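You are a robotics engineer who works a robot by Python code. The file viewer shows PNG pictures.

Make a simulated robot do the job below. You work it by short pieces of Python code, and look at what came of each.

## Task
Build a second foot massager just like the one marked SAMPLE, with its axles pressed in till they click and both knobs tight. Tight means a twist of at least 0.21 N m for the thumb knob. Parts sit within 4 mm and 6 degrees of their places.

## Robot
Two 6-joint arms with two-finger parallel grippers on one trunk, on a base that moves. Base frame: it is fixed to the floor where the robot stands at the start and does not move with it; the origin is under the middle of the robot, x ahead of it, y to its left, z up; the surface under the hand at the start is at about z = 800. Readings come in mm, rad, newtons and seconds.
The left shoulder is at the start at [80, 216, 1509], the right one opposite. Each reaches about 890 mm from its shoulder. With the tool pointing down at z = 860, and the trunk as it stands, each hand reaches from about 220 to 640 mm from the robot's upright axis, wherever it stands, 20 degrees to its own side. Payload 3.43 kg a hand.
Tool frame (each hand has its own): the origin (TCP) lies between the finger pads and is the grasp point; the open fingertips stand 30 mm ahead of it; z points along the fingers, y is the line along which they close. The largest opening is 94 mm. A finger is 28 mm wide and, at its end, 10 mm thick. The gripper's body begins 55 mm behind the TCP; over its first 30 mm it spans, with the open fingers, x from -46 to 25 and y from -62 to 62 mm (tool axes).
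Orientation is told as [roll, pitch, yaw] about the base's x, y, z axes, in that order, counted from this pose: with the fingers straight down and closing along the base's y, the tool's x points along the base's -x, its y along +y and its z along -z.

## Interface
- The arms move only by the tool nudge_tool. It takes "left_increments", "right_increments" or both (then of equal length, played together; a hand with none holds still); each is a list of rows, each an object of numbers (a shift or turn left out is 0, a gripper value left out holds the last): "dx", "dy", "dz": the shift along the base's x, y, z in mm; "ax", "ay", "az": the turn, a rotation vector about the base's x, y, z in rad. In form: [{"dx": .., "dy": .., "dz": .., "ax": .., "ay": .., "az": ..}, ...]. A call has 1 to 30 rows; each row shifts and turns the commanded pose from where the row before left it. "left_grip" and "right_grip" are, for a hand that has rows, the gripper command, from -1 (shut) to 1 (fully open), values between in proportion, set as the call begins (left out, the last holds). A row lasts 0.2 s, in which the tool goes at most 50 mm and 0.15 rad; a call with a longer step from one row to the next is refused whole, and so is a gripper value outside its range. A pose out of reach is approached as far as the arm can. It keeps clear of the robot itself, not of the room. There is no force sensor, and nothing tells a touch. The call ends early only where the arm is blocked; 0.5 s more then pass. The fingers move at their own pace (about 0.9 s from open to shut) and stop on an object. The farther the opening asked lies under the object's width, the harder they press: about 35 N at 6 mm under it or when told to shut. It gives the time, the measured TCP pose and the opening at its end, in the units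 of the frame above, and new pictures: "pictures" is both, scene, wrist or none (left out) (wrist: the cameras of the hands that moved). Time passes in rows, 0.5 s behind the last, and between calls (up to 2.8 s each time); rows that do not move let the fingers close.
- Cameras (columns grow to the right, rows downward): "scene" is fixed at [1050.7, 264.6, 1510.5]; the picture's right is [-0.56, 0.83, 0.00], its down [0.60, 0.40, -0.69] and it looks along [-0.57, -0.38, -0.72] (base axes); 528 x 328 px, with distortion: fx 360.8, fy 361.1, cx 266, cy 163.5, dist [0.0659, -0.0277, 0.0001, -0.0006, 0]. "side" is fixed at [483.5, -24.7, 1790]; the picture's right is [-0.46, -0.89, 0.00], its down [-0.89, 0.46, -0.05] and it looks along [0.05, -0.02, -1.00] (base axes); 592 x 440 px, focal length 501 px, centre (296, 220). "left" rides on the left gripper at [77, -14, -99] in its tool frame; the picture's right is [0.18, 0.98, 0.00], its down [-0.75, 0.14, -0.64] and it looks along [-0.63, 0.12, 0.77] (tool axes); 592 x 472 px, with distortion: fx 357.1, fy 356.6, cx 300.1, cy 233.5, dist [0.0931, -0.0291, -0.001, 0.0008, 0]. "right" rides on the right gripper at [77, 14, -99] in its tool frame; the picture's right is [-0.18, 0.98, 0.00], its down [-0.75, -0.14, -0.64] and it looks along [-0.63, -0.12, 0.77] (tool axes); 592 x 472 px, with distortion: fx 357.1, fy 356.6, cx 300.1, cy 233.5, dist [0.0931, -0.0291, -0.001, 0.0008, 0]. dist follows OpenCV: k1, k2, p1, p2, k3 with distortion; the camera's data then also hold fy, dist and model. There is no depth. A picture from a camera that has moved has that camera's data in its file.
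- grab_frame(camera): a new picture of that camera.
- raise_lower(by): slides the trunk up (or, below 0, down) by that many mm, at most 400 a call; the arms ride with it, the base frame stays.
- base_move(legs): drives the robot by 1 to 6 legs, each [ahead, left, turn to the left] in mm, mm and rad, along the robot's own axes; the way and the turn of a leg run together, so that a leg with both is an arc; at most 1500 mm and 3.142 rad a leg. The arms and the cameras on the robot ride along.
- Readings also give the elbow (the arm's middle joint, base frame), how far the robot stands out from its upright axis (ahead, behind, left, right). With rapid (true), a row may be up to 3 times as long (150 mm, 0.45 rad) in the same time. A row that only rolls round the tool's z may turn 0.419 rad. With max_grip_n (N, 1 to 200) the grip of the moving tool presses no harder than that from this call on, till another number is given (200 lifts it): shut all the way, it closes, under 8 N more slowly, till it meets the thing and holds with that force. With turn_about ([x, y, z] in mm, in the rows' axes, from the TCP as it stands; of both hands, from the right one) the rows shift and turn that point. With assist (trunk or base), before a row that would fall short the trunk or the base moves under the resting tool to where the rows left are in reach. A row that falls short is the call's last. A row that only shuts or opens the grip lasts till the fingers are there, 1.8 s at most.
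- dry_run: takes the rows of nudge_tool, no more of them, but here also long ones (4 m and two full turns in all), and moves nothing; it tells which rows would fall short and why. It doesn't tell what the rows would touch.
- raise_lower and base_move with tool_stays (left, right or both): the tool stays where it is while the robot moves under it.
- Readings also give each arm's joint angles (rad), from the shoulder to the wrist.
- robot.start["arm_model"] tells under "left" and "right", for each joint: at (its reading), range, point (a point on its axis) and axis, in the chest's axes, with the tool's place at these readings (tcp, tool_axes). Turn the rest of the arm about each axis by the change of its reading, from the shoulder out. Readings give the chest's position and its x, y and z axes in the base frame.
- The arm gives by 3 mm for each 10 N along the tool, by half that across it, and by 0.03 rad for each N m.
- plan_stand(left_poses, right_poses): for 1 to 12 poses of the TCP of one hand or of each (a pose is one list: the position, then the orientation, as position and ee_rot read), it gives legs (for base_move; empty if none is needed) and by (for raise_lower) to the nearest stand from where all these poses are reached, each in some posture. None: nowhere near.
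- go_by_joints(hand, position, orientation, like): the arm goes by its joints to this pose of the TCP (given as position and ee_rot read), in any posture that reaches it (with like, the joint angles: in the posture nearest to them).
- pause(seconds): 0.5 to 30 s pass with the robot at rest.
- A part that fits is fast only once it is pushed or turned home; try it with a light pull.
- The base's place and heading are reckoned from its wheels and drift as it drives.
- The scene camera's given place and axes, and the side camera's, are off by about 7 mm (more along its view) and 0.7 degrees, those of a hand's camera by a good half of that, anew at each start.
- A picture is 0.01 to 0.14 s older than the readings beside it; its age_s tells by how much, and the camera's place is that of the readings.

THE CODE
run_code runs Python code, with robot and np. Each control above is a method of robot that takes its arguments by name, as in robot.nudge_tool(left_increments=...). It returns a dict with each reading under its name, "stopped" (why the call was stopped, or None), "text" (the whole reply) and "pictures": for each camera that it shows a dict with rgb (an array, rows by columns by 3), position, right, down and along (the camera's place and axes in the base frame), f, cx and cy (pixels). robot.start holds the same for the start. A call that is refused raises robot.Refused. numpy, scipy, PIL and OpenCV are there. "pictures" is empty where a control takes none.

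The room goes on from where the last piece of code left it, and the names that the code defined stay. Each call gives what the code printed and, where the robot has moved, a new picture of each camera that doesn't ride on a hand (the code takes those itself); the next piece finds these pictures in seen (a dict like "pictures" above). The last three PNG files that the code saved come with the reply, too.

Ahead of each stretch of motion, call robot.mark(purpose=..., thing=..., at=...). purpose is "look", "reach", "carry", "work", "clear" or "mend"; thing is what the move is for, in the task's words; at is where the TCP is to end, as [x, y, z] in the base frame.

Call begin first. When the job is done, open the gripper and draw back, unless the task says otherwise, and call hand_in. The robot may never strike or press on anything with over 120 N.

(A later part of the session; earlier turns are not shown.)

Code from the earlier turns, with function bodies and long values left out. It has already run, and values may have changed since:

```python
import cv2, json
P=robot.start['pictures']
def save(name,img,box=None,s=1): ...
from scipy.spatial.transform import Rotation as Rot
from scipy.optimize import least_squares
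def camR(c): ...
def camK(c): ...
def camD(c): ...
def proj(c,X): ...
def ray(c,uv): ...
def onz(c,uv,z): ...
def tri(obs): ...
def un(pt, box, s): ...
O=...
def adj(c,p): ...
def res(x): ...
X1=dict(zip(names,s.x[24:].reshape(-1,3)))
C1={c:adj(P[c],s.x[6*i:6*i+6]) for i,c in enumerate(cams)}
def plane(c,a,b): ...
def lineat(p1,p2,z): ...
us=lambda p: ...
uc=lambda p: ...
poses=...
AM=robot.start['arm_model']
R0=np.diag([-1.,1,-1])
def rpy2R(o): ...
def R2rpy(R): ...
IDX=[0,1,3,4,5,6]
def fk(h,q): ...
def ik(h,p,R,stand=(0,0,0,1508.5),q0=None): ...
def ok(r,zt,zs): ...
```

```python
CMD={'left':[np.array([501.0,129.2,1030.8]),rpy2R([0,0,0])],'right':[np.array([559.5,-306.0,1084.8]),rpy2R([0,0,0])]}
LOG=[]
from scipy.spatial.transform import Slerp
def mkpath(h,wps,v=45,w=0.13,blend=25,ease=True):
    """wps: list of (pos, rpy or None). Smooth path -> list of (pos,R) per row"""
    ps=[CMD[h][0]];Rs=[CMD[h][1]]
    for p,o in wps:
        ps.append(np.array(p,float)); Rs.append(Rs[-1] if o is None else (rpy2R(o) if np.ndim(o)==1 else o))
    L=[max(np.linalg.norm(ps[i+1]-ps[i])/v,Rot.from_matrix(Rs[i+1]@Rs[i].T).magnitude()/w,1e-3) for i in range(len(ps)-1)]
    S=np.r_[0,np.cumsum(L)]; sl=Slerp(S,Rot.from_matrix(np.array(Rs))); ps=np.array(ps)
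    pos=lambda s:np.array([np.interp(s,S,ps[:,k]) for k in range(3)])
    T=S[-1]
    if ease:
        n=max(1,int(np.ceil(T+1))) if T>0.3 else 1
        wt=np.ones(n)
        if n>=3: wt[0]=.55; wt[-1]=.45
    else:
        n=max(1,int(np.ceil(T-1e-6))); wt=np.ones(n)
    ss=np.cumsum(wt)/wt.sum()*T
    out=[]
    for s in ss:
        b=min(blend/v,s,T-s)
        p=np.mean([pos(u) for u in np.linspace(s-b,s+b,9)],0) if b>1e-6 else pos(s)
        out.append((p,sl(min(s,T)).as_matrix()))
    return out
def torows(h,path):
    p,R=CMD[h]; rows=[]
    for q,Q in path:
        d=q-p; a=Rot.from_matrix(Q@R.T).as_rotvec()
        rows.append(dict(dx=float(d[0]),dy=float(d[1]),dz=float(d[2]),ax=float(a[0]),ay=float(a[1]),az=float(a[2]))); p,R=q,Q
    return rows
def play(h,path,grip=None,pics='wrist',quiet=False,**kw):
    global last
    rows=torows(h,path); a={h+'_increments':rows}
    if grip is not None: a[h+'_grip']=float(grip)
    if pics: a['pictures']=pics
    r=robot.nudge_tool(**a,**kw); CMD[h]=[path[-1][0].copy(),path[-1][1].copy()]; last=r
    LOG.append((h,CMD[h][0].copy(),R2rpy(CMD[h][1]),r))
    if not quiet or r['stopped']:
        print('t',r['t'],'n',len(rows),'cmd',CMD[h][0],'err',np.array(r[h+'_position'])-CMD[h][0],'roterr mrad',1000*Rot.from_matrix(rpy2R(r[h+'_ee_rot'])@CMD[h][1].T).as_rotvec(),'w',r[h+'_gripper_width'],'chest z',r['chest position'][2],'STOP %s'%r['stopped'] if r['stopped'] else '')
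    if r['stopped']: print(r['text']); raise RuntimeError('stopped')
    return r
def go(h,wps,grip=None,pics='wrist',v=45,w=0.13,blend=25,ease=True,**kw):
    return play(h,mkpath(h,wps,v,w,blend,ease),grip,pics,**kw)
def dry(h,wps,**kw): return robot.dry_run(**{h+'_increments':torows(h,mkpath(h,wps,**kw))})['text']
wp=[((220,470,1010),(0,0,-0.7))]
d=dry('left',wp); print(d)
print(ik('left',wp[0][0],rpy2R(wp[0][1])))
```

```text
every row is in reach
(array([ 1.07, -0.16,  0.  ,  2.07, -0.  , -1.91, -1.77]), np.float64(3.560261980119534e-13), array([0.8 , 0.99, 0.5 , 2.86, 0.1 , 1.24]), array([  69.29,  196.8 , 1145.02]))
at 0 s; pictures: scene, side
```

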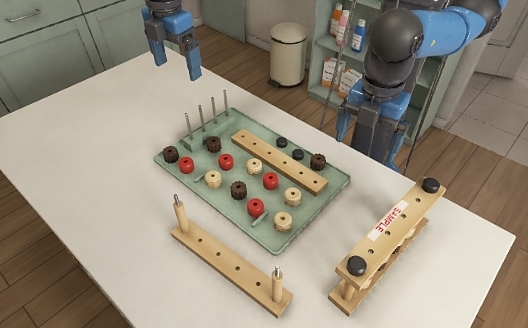

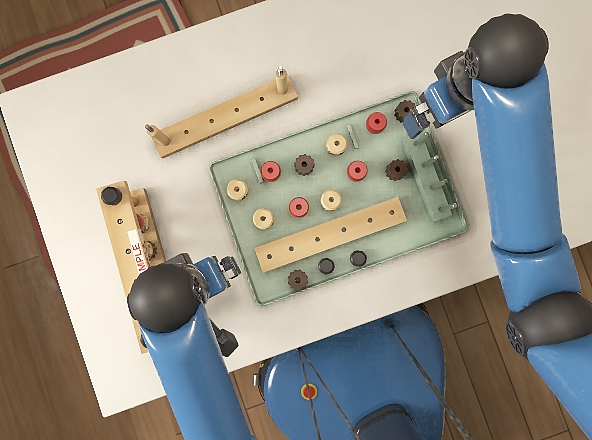

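```python
robot.mark(purpose='look',thing='room under the table, with the left hand parked clear of the work',at=[220,470,1010])
r=go('left',wp)
L1=r['pictures']['left']
save('a.png',L1['rgb'],None,2)
print(r['text'])
```

```text
t 2.7 n 11 cmd [ 220.  470. 1010.] err [0.  1.9 0.1] roterr mrad [-5.52 -1.89 -1.01] w 93.9 chest z 1508.3 
t: 2.7
left_position: [220.0, 471.9, 1010.1]
left_ee_rot: [-0.003, -0.005, -0.701]
left_gripper_width: 93.9
left_joint angles: [1.075, -0.157, 0.0, 2.066, 0.005, -1.911, -1.775]
left_elbow: [72.5, 199.8, 1145.5]
right_position: [560.4, -305.8, 1084.5]
right_ee_rot: [0.0, -0.001, -0.001]
right_gripper_width: 94.2
right_joint angles: [0.187, 0.426, 0.0, 1.564, 0.0, -1.99, -0.187]
right_elbow: [259.3, -250.9, 1193.1]
left joints allow a turn about the tool's z of: [1.222, -4.712]
trunk travel left (down, up): [-840.0, 0.0]
robot x, y, heading: [-4.6, 1.2, 0.003]
stands out: [606.0, 332.0, 532.0, 368.0]
chest position: [0.3, 0.9, 1508.3]
chest axes: [[1.0, 0.0, -0.0002], [0.0, 1.0, -0.0001], [0.0002, 0.0001, 1.0]]
at 3 s; pictures: scene, side, a.png
```

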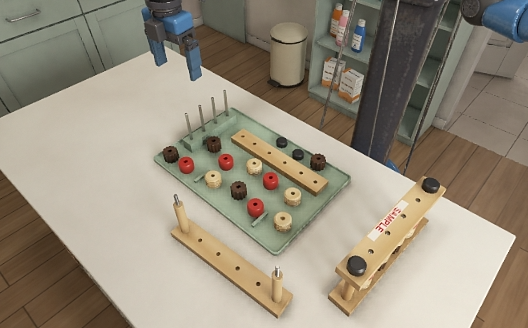

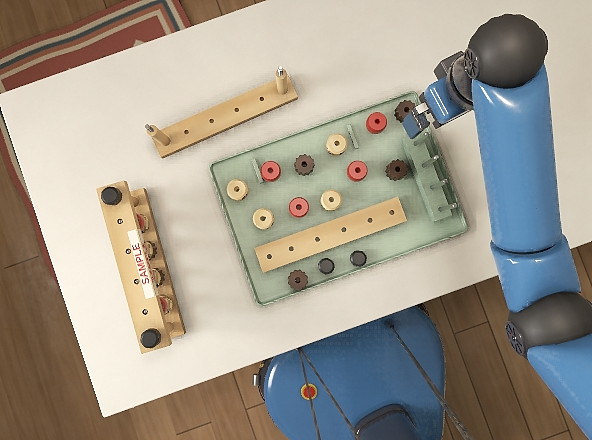

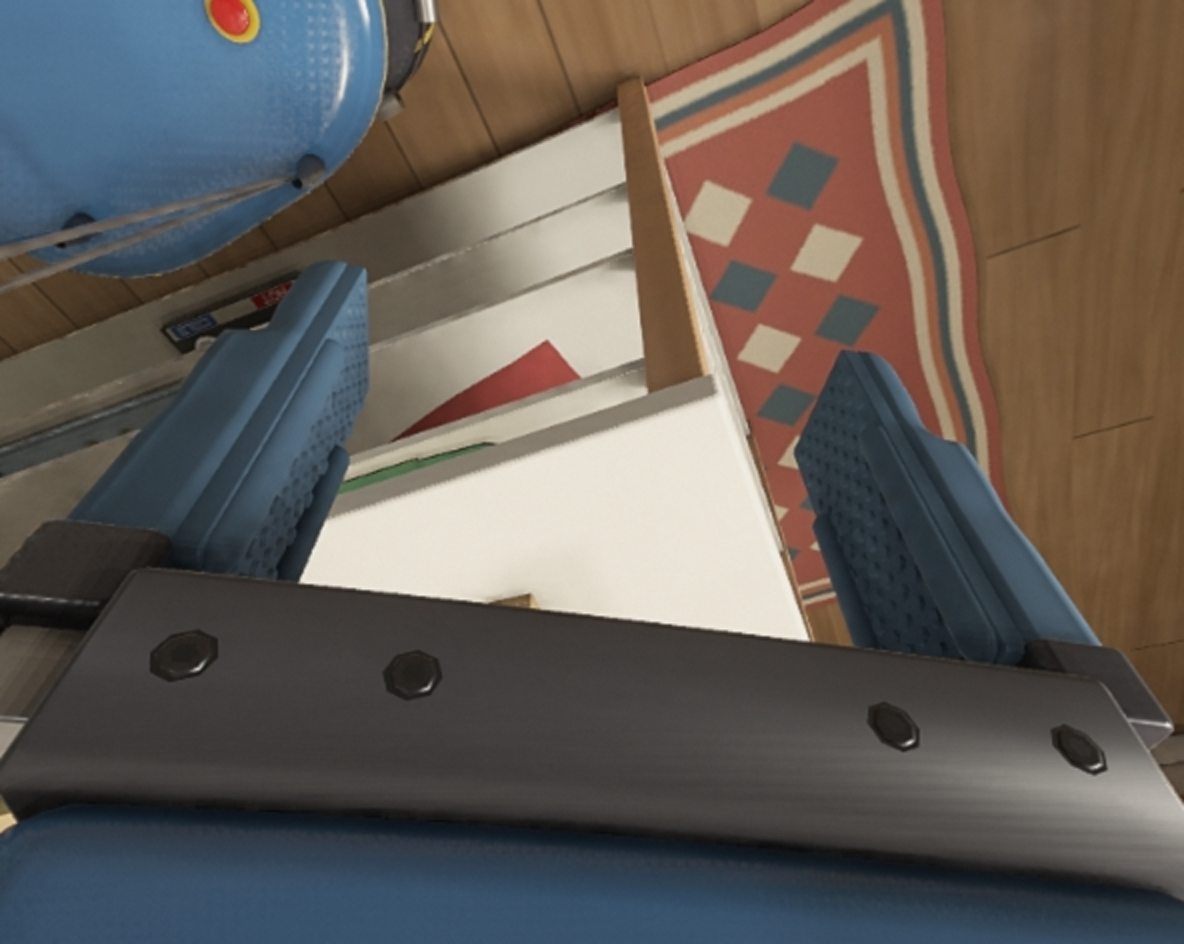

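```python
u2=lambda p:un(p,(0,0),2)
nrm=np.array([1,-0.149])/np.hypot(1,.149)
print('top corner',onz(L1,[u2((717,393)),u2((330,518))],800))
for z in (0,50,100,150):
    e=onz(L1,[u2((620,108)),u2((0,360)),u2((640,78)),u2((618,86))],z); print(z,e,e[:,:2]@nrm)
out=[(385,20),(385,90),(350,150),(290,200),(240,235),(190,262),(150,275),(100,277),(50,265)]
print('estop',tri([(L1,u2((231,14))),(C1['side'],us((356,485)))]))
print('rod foot L',tri([(L1,u2((300,182))),(C1['side'],us((318,318)))]))
print('rod foot R',tri([(L1,u2((70,238))),(C1['side'],us((686,222)))]))
for z in (150,200,250): print(z,onz(L1,[u2(p) for p in out],z)[:,:2].round().tolist())
for z in (30,80,130): print('wheel',z,onz(L1,[u2(p) for p in [(435,25),(425,65),(402,108),(388,120)]],z)[:,:2].round().tolist(), onz(C1['side'],[us(p) for p in [(135,420),(135,460),(160,380),(185,358),(805,135),(830,175)]],z)[:,:2].round().tolist())
save('a.png',L1['rgb'],(0,0,330,200),4)
```

```text
top corner [[363.54 458.98 800.  ]
 [333.01 221.5  800.  ]]
0 [[ 403.2   396.92    0.  ]
 [ 241.93 -739.62    0.  ]
 [ 384.62  438.02    0.  ]
 [ 378.11  407.34    0.  ]] [340.31 348.29 315.87 313.95]
50 [[ 391.82  402.04   50.  ]
 [ 237.82 -683.27   50.  ]
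 [ 374.08  441.29   50.  ]
 [ 367.86  411.99   50.  ]] [328.29 335.92 304.96 303.13]
100 [[ 380.44  407.16  100.  ]
 [ 233.71 -626.91  100.  ]
 [ 363.54  444.56  100.  ]
 [ 357.61  416.65  100.  ]] [316.28 323.54 294.05 292.3 ]
150 [[ 369.06  412.29  150.  ]
 [ 229.59 -570.56  150.  ]
 [ 352.99  447.84  150.  ]
 [ 347.36  421.3   150.  ]] [304.27 311.17 283.14 281.48]
estop (array([ 93.98, 147.77, 302.73]), [array([2.1, 1.6]), array([0.9, 1. ])])
rod foot L (array([225.83, 112.73, 346.99]), [array([-0., -0.]), array([-0.,  0.])])
rod foot R (array([ 157.92, -154.07,  331.25]), [array([1.3, 0.6]), array([0.6, 0.6])])
150 [[163.0, 223.0], [216.0, 176.0], [246.0, 93.0], [256.0, -18.0], [258.0, -112.0], [253.0, -201.0], [241.0, -264.0], [211.0, -326.0], [169.0, -368.0]]
200 [[163.0, 238.0], [213.0, 194.0], [242.0, 115.0], [250.0, 9.0], [253.0, -79.0], [248.0, -164.0], [236.0, -224.0], [208.0, -282.0], [168.0, -322.0]]
250 [[162.0, 253.0], [209.0, 211.0], [237.0, 137.0], [245.0, 37.0], [247.0, -47.0], [243.0, -127.0], [231.0, -183.0], [205.0, -239.0], [167.0, -277.0]]
wheel 30 [[199.0, 239.0], [227.0, 200.0], [252.0, 140.0], [254.0, 114.0]] [[165.0, 326.0], [134.0, 342.0], [185.0, 291.0], [192.0, 263.0], [111.0, -306.0], [71.0, -309.0]]
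wheel 80 [[197.0, 252.0], [224.0, 214.0], [247.0, 157.0], [250.0, 132.0]] [[174.0, 316.0], [144.0, 331.0], [194.0, 282.0], [200.0, 254.0], [122.0, -298.0], [82.0, -301.0]]
wheel 130 [[195.0, 264.0], [220.0, 229.0], [243.0, 175.0], [245.0, 150.0]] [[183.0, 306.0], [154.0, 321.0], [202.0, 273.0], [209.0, 246.0], [132.0, -290.0], [94.0, -293.0]]
at 3 s; pictures: a.png
```

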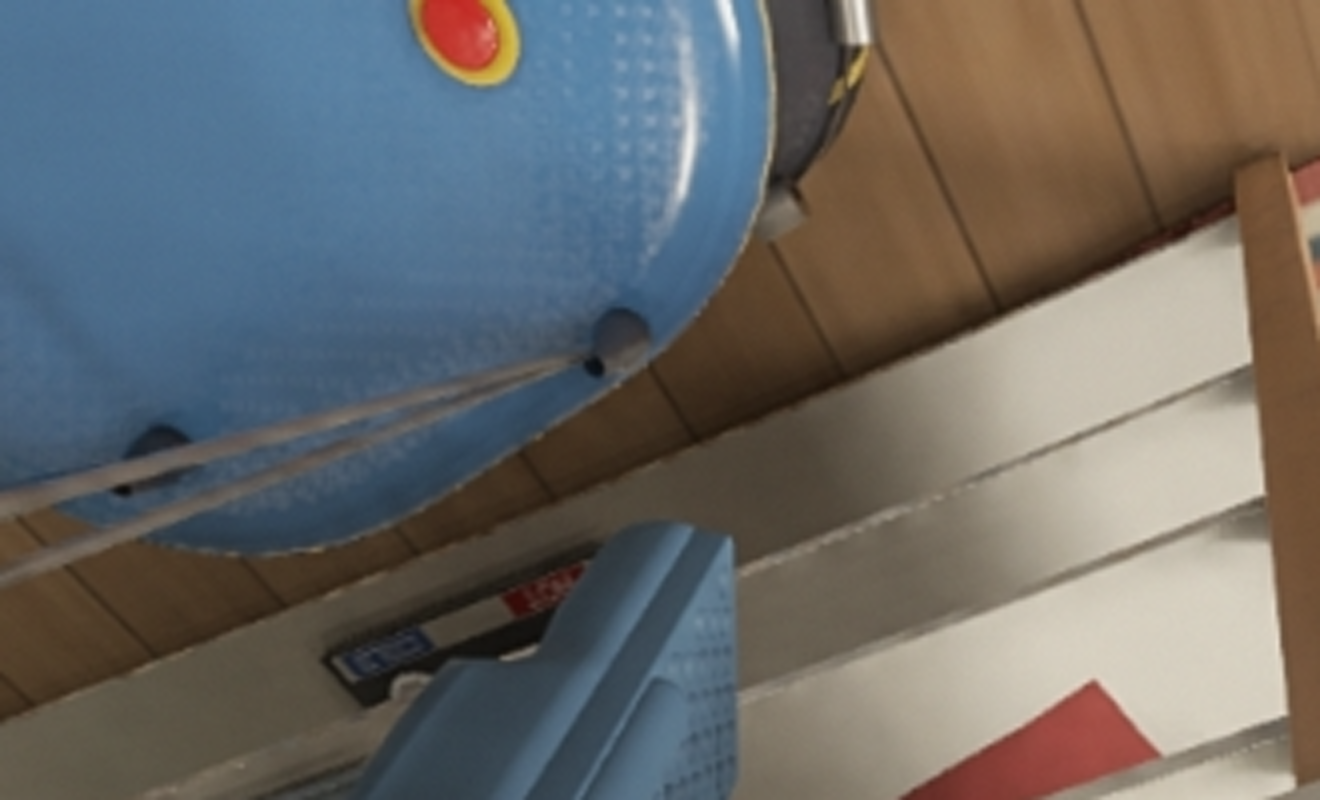

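```python
print(onz(C1['scene'],[(440,122),(412,145),(310,97),(290,85),(527,165),(475,72),(520,78)],0).round())
stand=np.array([-28,118,0.812])
def chk(p,yaw,zs,st=None,tilt=(0,0)):
    st=stand if st is None else st
    best=None
    Rb=Rot.from_euler('z',st[2]).as_matrix(); pc=Rb.T@(np.array(p)-[st[0],st[1],0])
    j1=-np.arctan2(pc[1]+215.6,pc[0]-79.6)
    q0=[j1,0.5,0,1.2,0,-1.7,-j1+(yaw-st[2])*-1]
    q,e,m,el=ik('right',p,rpy2R([tilt[0],tilt[1],yaw]),(st[0],st[1],st[2],zs),q0)
    return q,round(e,1),el.round()
for zs in (1380,):
  for n,p in dict(A1=(558,-316,915),A1u=(558,-316,965),A4=(424,-299,915),A4u=(424,-299,965),Ba=(624,-332,845),Bd=(431,6,845),Bdu=(431,6,900),K1=(413,-117,838),H1=(779,-96,890),H1u=(779,-96,985),H4=(790,66,890),mid=(730,-10,975),S1=(775,-142,945),S2=(793,110,945),S2u=(793,110,1000),rail=(479,-90,840)).items():
    print(zs,n,*chk(p,0,zs))
```

```text
[[-1046.   179.    -0.]
 [ -743.   104.     0.]
 [ -826.  -636.     0.]
 [ -872.  -826.    -0.]
 [ -933.   679.    -0.]
 [-1752.   224.     0.]
 [-1839.   503.     0.]]
1380 A1 [ 1.55  0.45  0.    1.39 -0.   -1.84 -0.74] 0.0 [ 325. -103. 1071.]
1380 A1u [ 1.55  0.49  0.    1.49 -0.   -1.98 -0.74] 0.0 [ 332. -109. 1077.]
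1380 A4 [ 1.75  0.17  0.    1.8  -0.   -1.97 -0.94] 0.0 [ 242.  -52. 1030.]
1380 A4u [ 1.75  0.22  0.    1.9  -0.   -2.12 -0.94] 0.0 [ 252.  -66. 1035.]
1380 Ba [ 1.5   0.68  0.    0.78 -0.   -1.46 -0.68] 0.0 [ 383. -135. 1122.]
1380 Bd [ 0.9  -0.29  0.    2.07 -0.   -1.77 -0.09] 0.0 [ 114.   34. 1023.]
1380 Bdu [ 0.9  -0.27  0.    2.22 -0.   -1.95 -0.09] 0.0 [ 124.   33. 1021.]
1380 K1 [ 1.37 -0.23  0.    1.99 -0.   -1.76 -0.56] 0.0 [ 143.   53. 1019.]
1380 H1 [ 1.02  0.85  0.    0.6  -0.   -1.45 -0.2 ] 0.0 [ 475.  -33. 1170.]
1380 H1u [ 1.02  0.82  0.    0.96 -0.   -1.78 -0.2 ] 0.0 [ 467.  -31. 1160.]
1380 H4 [ 0.75  0.85  0.    0.6  -0.   -1.45  0.06] 0.0 [ 480.   46. 1169.]
1380 mid [ 0.88  0.61  0.    1.32 -0.   -1.93 -0.07] 0.0 [ 420.   11. 1104.]
1380 S1 [ 1.09  0.85  0.    0.78 -0.   -1.63 -0.28] 0.0 [ 468.  -54. 1168.]
1380 S2 [ 0.68  0.85  0.    0.78 -0.   -1.63  0.13] 0.0 [ 477.   67. 1168.]
1380 S2u [ 0.68  0.85  0.    0.94 -0.   -1.8   0.13] 0.0 [ 478.   67. 1170.]
1380 rail [ 1.19 -0.1   0.    1.88 -0.   -1.78 -0.38] 0.0 [ 183.   28. 1016.]
at 3 s; pictures: none, as the robot has not moved
```

```python
robot.mark(purpose='reach',thing='first axle (take the stand that reaches tray and frame)',at=[558,-316,910])
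r=robot.base_move(legs=[[-28,118,0],[0,0,0.812]],tool_stays='right')
print(r['text'])
F=[]  # right-hand frames
def grab(c='right'):
    p=robot.grab_frame(camera=c)['pictures'][c]; return p
f=grab(); F.append(f); print({a:b for a,b in f.items() if a!='rgb'})
save('a.png',f['rgb'],None,2)
```

```text
t: 12.4
left_position: [-226.6, 599.1, 1009.7]
left_ee_rot: [-0.001, 0.0, 0.129]
left_gripper_width: 93.9
left_joint angles: [1.073, -0.159, 0.0, 2.066, 0.003, -1.908, -1.773]
left_elbow: [-124.5, 304.5, 1145.7]
right_position: [569.3, -293.9, 1083.8]
right_ee_rot: [0.002, 0.002, 0.023]
right_gripper_width: 94.2
right_joint angles: [1.531, 0.463, 0.0, 1.504, 0.0, -1.969, -0.726]
right_elbow: [336.7, -95.7, 1202.9]
trunk travel left (down, up): [-840.0, 0.0]
robot x, y, heading: [-28.3, 120.9, 0.83]
stands out: [305.0, 379.0, 531.0, 771.0]
chest position: [-26.8, 116.8, 1508.6]
chest axes: [[0.6758, 0.7371, -0.0001], [-0.7371, 0.6758, 0.0001], [0.0001, 0.0, 1.0]]
{'position': array([ 492.1, -279.7, 1183.7]), 'right': array([0.16, 0.99, 0.  ]), 'down': array([ 0.76, -0.12,  0.64]), 'along': array([ 0.63, -0.1 , -0.77]), 'f': 357.1, 'cx': 300.1, 'cy': 233.5, 'fy': 356.6, 'dist': array([ 0.09, -0.03, -0.  ,  0.  ,  0.  ]), 'model': 'radial', 'age_s': 0.018}
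at 12 s; pictures: scene, side, a.png
```

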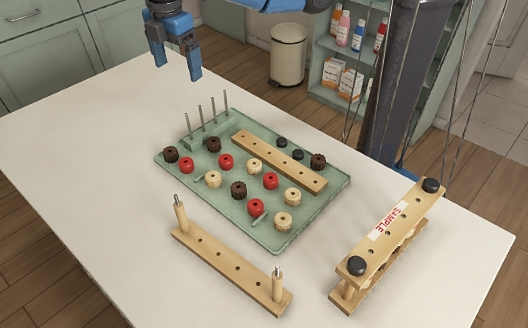

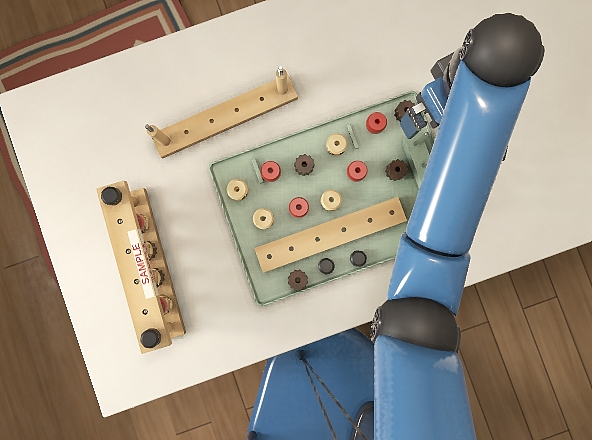

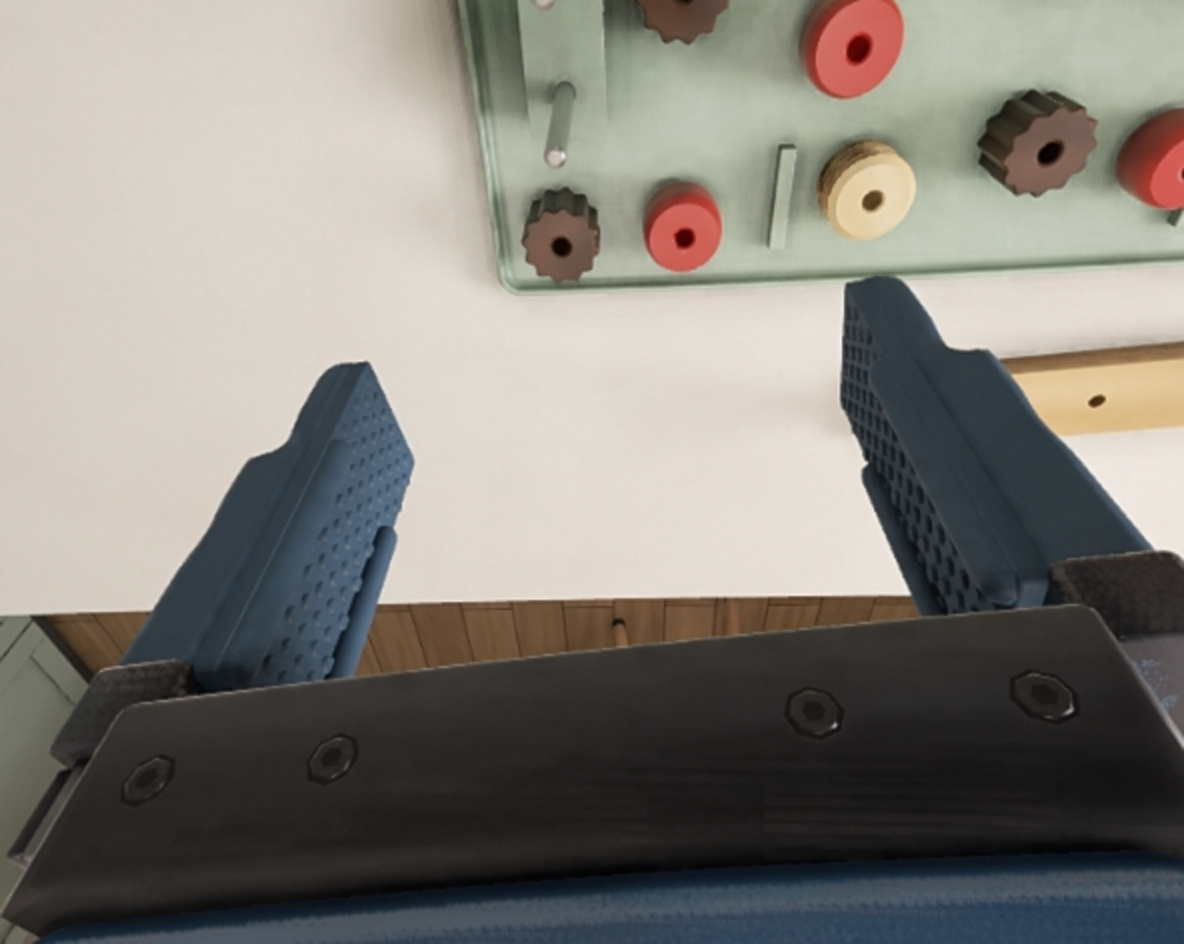

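```python
def blob(img,uv,rad=7,dark=True,frac=0.5,ch=None,up=6):
    """sub-pixel centre of a dark hole near uv"""
    u,v=uv; x0=int(round(u))-rad; y0=int(round(v))-rad
    g=img.astype(np.float32); g=g.max(2) if ch is None else g[...,ch]
    g=cv2.copyMakeBorder(g,40,40,40,40,cv2.BORDER_REPLICATE)[y0+40:y0+41+2*rad,x0+40:x0+41+2*rad]
    G=cv2.resize(g,None,fx=up,fy=up,interpolation=cv2.INTER_CUBIC)
    ring=np.median(np.r_[g[0],g[-1],g[:,0],g[:,-1]]); lo=np.percentile(g,4)
    m=(G<lo+frac*(ring-lo)).astype(np.uint8)
    cs,_=cv2.findContours(m,cv2.RETR_EXTERNAL,cv2.CHAIN_APPROX_NONE)
    c0=np.array([(u-x0+.5)*up-.5,(v-y0+.5)*up-.5])
    cs=[c for c in cs if len(c)>12]
    if not cs: return None
    c=max(cs,key=lambda c:cv2.pointPolygonTest(c,tuple(map(float,c0)),True))
    (cx,cy),(a,b),an=cv2.fitEllipse(c)
    return np.array([(cx+.5)/up-.5+x0,(cy+.5)/up-.5+y0]),(a/up,b/up,an)
o_old={k:blob(P['right']['rgb'],O['right'][k],8)[0] for k in ['Ba','Ra','Ca','Rb','Bc','H2']}
new=dict(Ba=(561,246),Ra=(684,237),Ca=(872,201),Rb=(858,47),Bc=(1050,152),H2=(1097,401))
o_new={k:blob(f['rgb'],u2(v),8)[0] for k,v in new.items()}
A=np.array([onz(P['right'],o_old[k],X1[k][2])[0] for k in new]); B=np.array([onz(f,o_new[k],X1[k][2])[0] for k in new])
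def T2(p,X): 
    X=np.atleast_2d(X); return (X-[560,-150,0])@Rot.from_euler('z',p[2]).as_matrix().T+[560+p[0],-150+p[1],0]
s=least_squares(lambda p:(T2(p,A)-B).ravel(),[0,0,0]); Tp=s.x; print(Tp*[1,1,1000],s.fun)
W={k:T2(Tp,v)[0] for k,v in X1.items()}
for k in W: print(k,W[k], (onz(f,o_new[k],W[k][2])[0]-W[k]) if k in o_new else '')
```

```text
[ 4.87 10.75 17.52] [ 0.08  0.35  0.    0.03  0.26  0.    0.08  0.01  0.    0.13  0.08  0.   -0.09 -0.36  0.   -0.23 -0.34  0.  ]
H1 [783.04 -81.6  820.36] 
H2 [785.58 -27.62 820.28] [ 1.68 -0.7   0.  ]
H3 [788.44  26.5  820.51] 
H4 [791.25  80.43 820.25] 
R0 [ 467.83 -206.37  824.83] 
R1 [ 473.03 -161.74  824.79] 
R2 [ 479.63 -108.07  824.86] 
R3 [485.98 -54.19 824.85] 
R4 [492.67  -0.88 824.79] 
R5 [498.2   43.87 824.88] 
Ba [ 632.12 -320.58  835.96] [ 0.86 -1.29  0.  ]
Ra [ 637.37 -259.54  835.97] [ 1.1  -1.33  0.  ]
Bb [ 537.4  -252.35  835.95] 
Rb [ 569.86 -182.93  835.9 ] [ 1.76 -0.77  0.  ]
Ca [ 634.77 -171.03  835.89] [ 0.98 -0.92  0.  ]
Cb [ 541.84 -112.03  835.93] 
Bc [627.   -96.34 836.02] [ 1.43 -0.54  0.  ]
Rc [557.48 -49.89 835.87] 
Rd [645.81 -32.85 835.93] 
Cc [568.35  21.5  835.88] 
Cd [642.09  41.06 835.94] 
Bd [433.68  14.73 835.97] 
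K1 [ 417.61 -109.38  820.84] 
K2 [432.4  -46.02 820.84] 
A1 [ 565.36 -305.78  922.46] 
A2 [ 520.56 -301.09  922.41] 
A3 [ 475.36 -296.53  922.44] 
A4 [ 431.46 -290.58  922.4 ] 
S1 [ 780.15 -127.29  939.67] 
S2 [793.12 124.36 939.45]
at 12 s; pictures: none, as the robot has not moved
```

```python
robot.mark(purpose='reach',thing='first axle',at=[565,-306,900])
r=robot.raise_lower(by=-110)
print(r['text'])
f=grab(); F.append(f)
print(f['position'])
save('a.png',f['rgb'],None,2)
```

```text
t: 14.3
left_position: [-226.6, 597.6, 901.5]
left_ee_rot: [0.001, 0.0, 0.129]
left_gripper_width: 93.9
left_joint angles: [1.073, -0.155, 0.0, 2.068, 0.003, -1.911, -1.772]
left_elbow: [-125.5, 302.6, 1034.3]
right_position: [568.6, -293.5, 974.8]
right_ee_rot: [0.0, 0.002, 0.023]
right_gripper_width: 94.2
right_joint angles: [1.531, 0.464, 0.0, 1.506, 0.0, -1.97, -0.726]
right_elbow: [337.4, -96.2, 1091.1]
trunk travel left (down, up): [-730.0, 110.0]
robot x, y, heading: [-28.3, 120.9, 0.83]
stands out: [305.0, 379.0, 532.0, 771.0]
chest position: [-27.0, 117.1, 1399.0]
chest axes: [[0.676, 0.7369, 0.0], [-0.7369, 0.676, 0.0], [0.0, 0.0, 1.0]]
[ 490.6 -280.2 1074.5]
at 14 s; pictures: scene, side, a.png
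```

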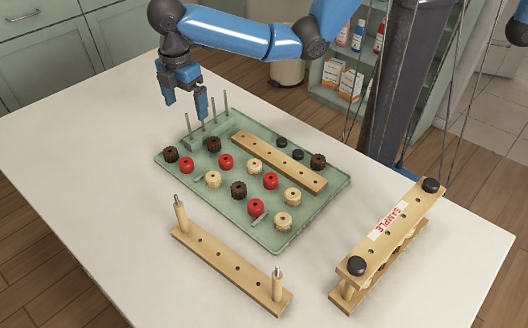

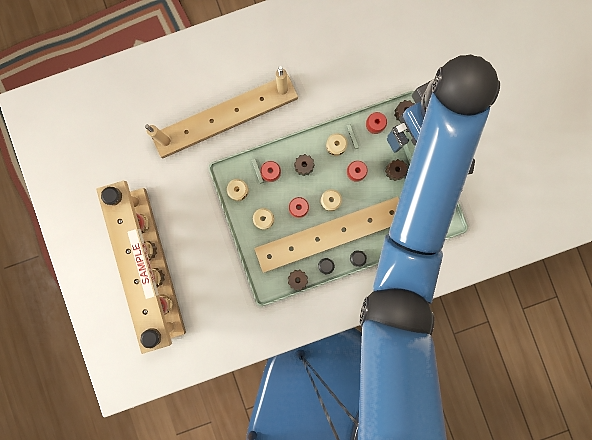

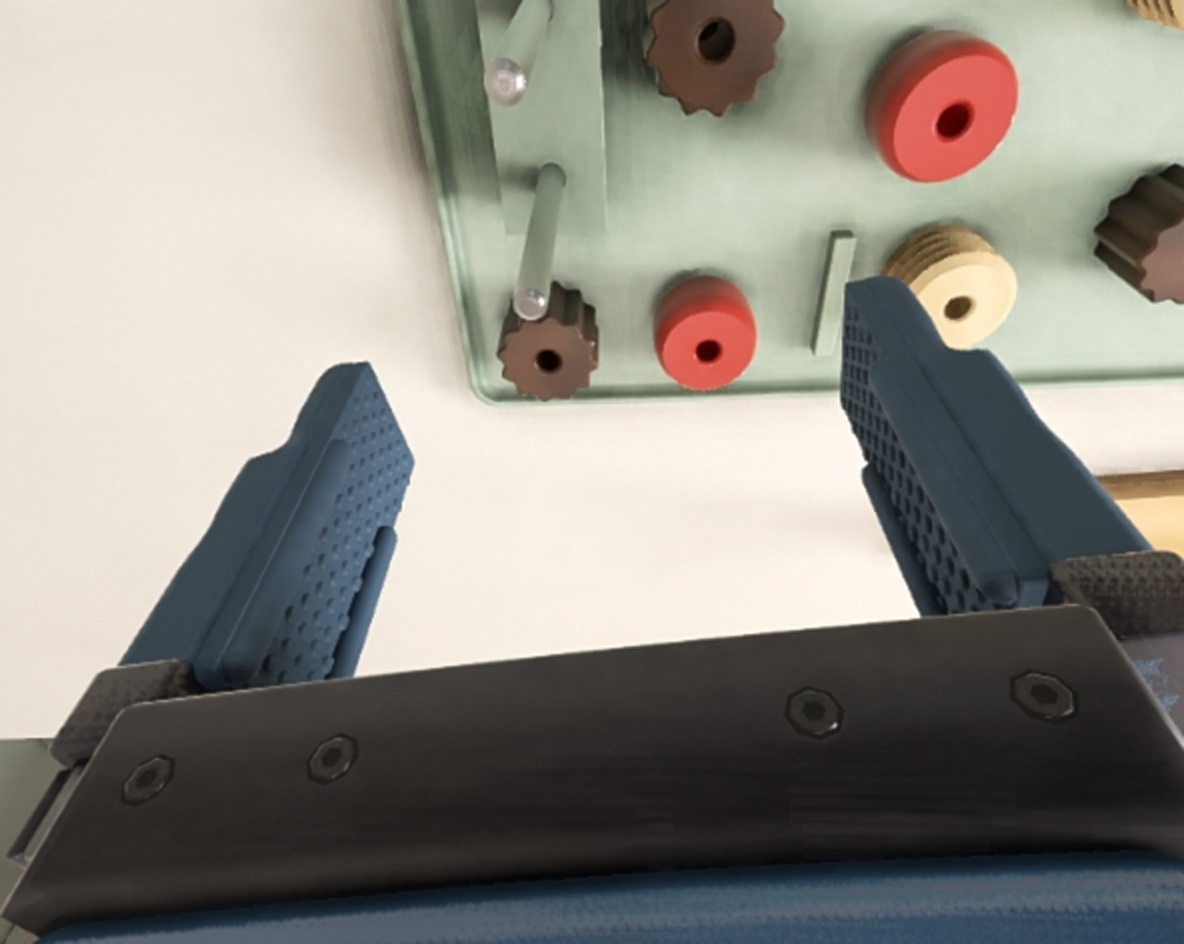

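```python
CMD['right']=[np.array([568.8,-293.3,974.8]),rpy2R([0.001,0.001,0.023])]
CMD['left']=[np.array([-226.6,598.3,900.8]),rpy2R([0,0,0.129])]
Rct=np.array(P['right']['right']),np.array(P['right']['down']),np.array(P['right']['along'])
print([ (R0.T@v).round(4).tolist() for v in Rct])
f0,f1=F
for k,(a,b) in dict(Ba=((561,246),(548,360)),Ra=((684,237),(708,350)),Ca=((872,201),(959,307)),Rb=((858,47),(954,121))).items():
    b0=blob(f0['rgb'],u2(a),8);b1=blob(f1['rgb'],u2(b),12)
    X,e=tri([(f0,b0[0]),(f1,b1[0])]); print(k,X,e,np.array(b1[1][:2])*((X-f1['position'])@f1['along'])/357)
print('A1 top',tri([(f0,u2((556,157))),(f1,u2((531,303)))]),'A1 foot',tri([(f0,u2((564,93))),(f1,u2((551,177)))]))
print(onz(f1,[u2((531,303)),u2((505,82))],922.4))
save('a.png',f1['rgb'],(220,0,340,210),6)
save('b.png',f0['rgb'],(220,0,340,160),7)
tc=dict(f1); tc['position']=np.array([77,14,-99.]); 
al=np.array([-0.6312,-0.1190,0.7665]); ri=np.array([-0.1853,0.9827,0]); al/=np.linalg.norm(al); ri-=al*(ri@al); ri/=np.linalg.norm(ri)
tc['right'],tc['along'],tc['down']=ri,al,np.cross(al,ri); print(tc['down'])
im=cv2.resize(f1['rgb'],None,fx=3,fy=3,interpolation=cv2.INTER_CUBIC)
for y in (-47,47):
    for x in (-14,0,14):
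        for z in (30,0,-30):
            u=(proj(tc,[x,y,z])[0]+.5)*3-.5; cv2.circle(im,(int(u[0]),int(u[1])),3,(255,0,0),-1)
save('c.png',im,(300,350,1600,1100))
```

```text
[[-0.1856, 0.9826, 0.0004], [-0.7534, -0.142, -0.642], [-0.6308, -0.1195, 0.7667]]
Ba [ 635.63 -323.84  828.5 ] [array([-1.1, -0.2]), array([1.4, 0.2])] [ 8.48 10.03]
Ra [ 643.6  -261.01  823.97] [array([-0.7,  0.2]), array([ 1. , -0.2])] [8.59 9.88]
Ca [ 641.01 -168.32  823.52] [array([-0.2,  0.1]), array([ 0.3, -0.2])] [ 7.96 11.19]
Rb [ 575.48 -178.79  818.5 ] [array([ 0.2, -0.2]), array([-0.2,  0.3])] [ 9.59 13.15]
A1 top (array([ 568.43, -308.92,  914.95]), [array([-1.7, -0.5]), array([2.5, 0.6])]) A1 foot (array([ 569.48, -309.48,  821.31]), [array([-1. , -0.3]), array([1.4, 0.4])])
[[ 564.34 -308.65  922.4 ]
 [ 519.85 -303.35  922.4 ]]
[-0.75 -0.14 -0.64]
at 14 s; pictures: a.png, b.png, c.png
```

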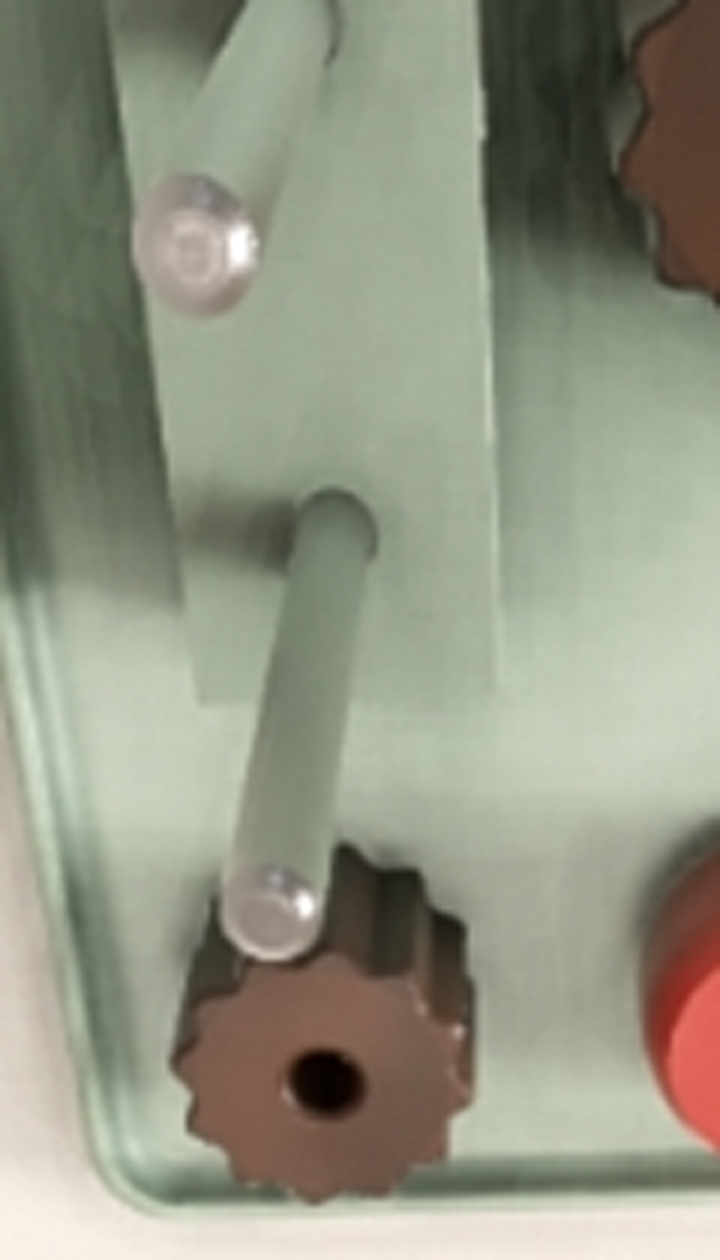

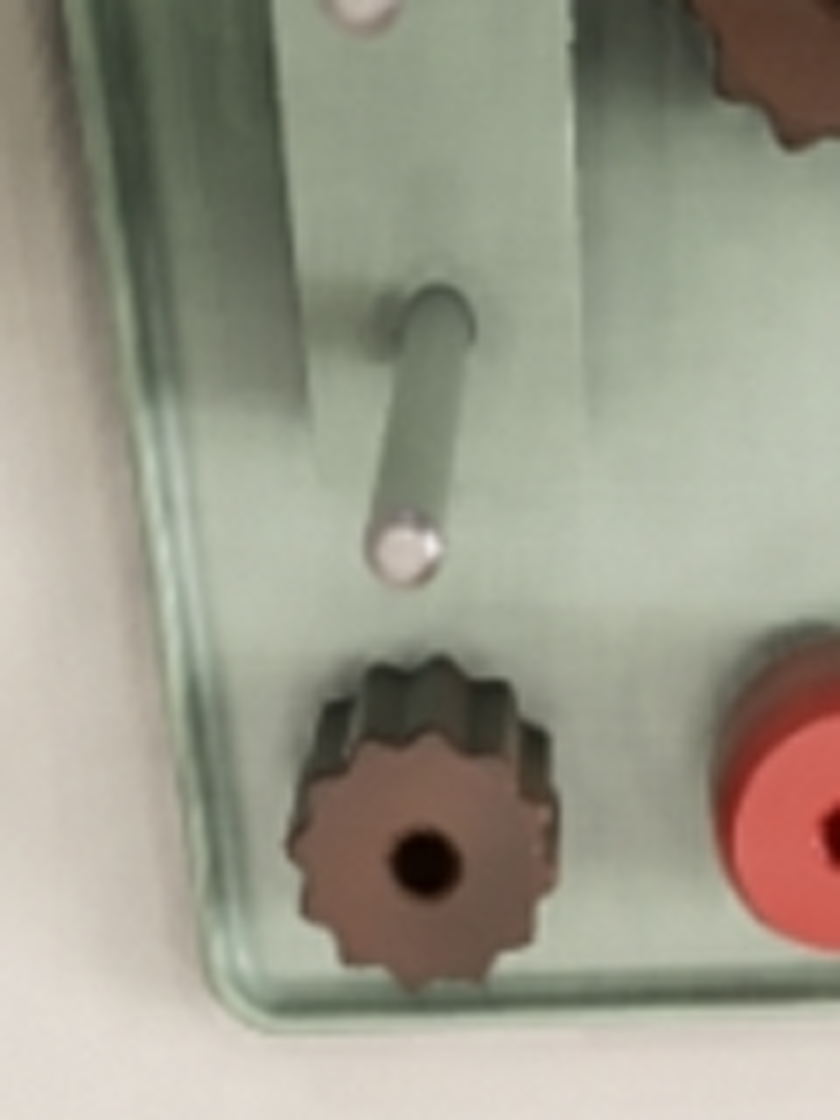

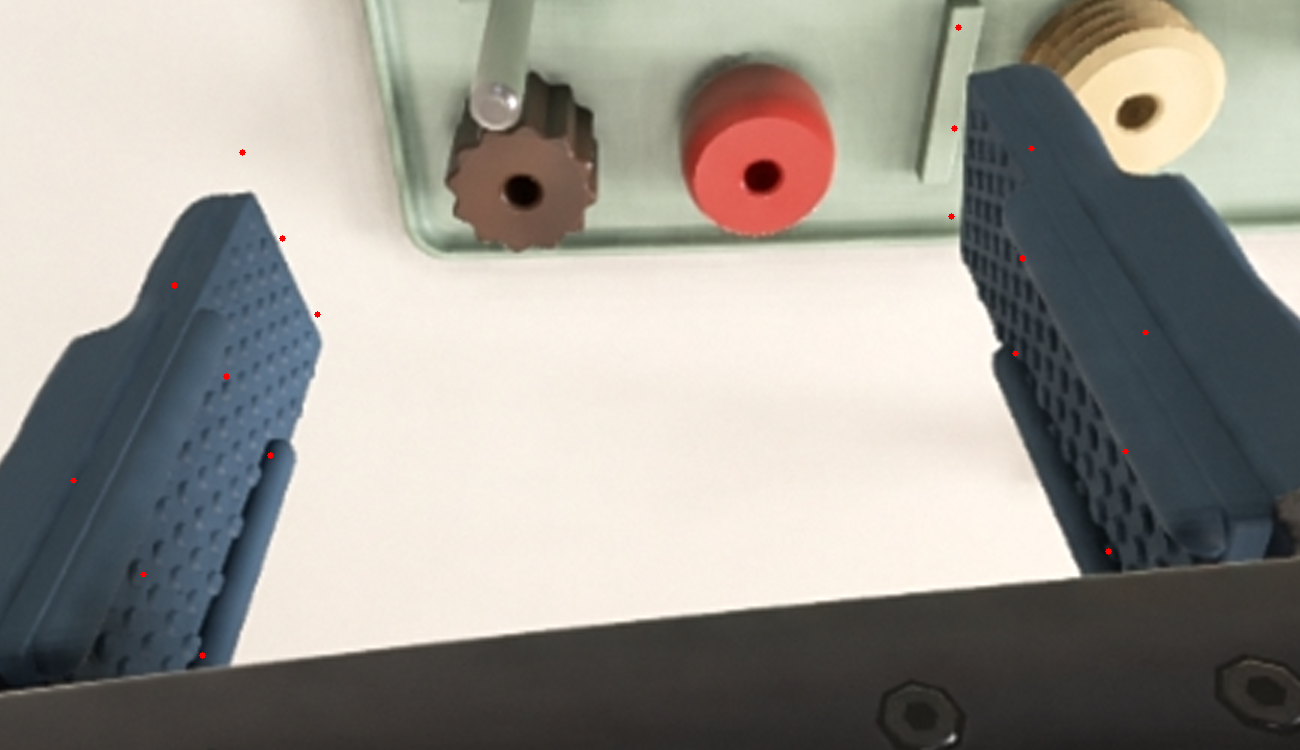

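```python
from scipy.sparse import lil_matrix
save('a.png',f1['rgb'],(160,165,230,245),10)
save('b.png',f1['rgb'],(400,130,470,220),10)
im=np.concatenate([cv2.resize(L1['rgb'][120:210,150:220],None,fx=9,fy=9,interpolation=cv2.INTER_CUBIC),cv2.resize(L1['rgb'][160:250,380:450],None,fx=9,fy=9,interpolation=cv2.INTER_CUBIC)],1)
save('c.png',im)
```

```text
at 14 s; pictures: a.png, b.png, c.png
```

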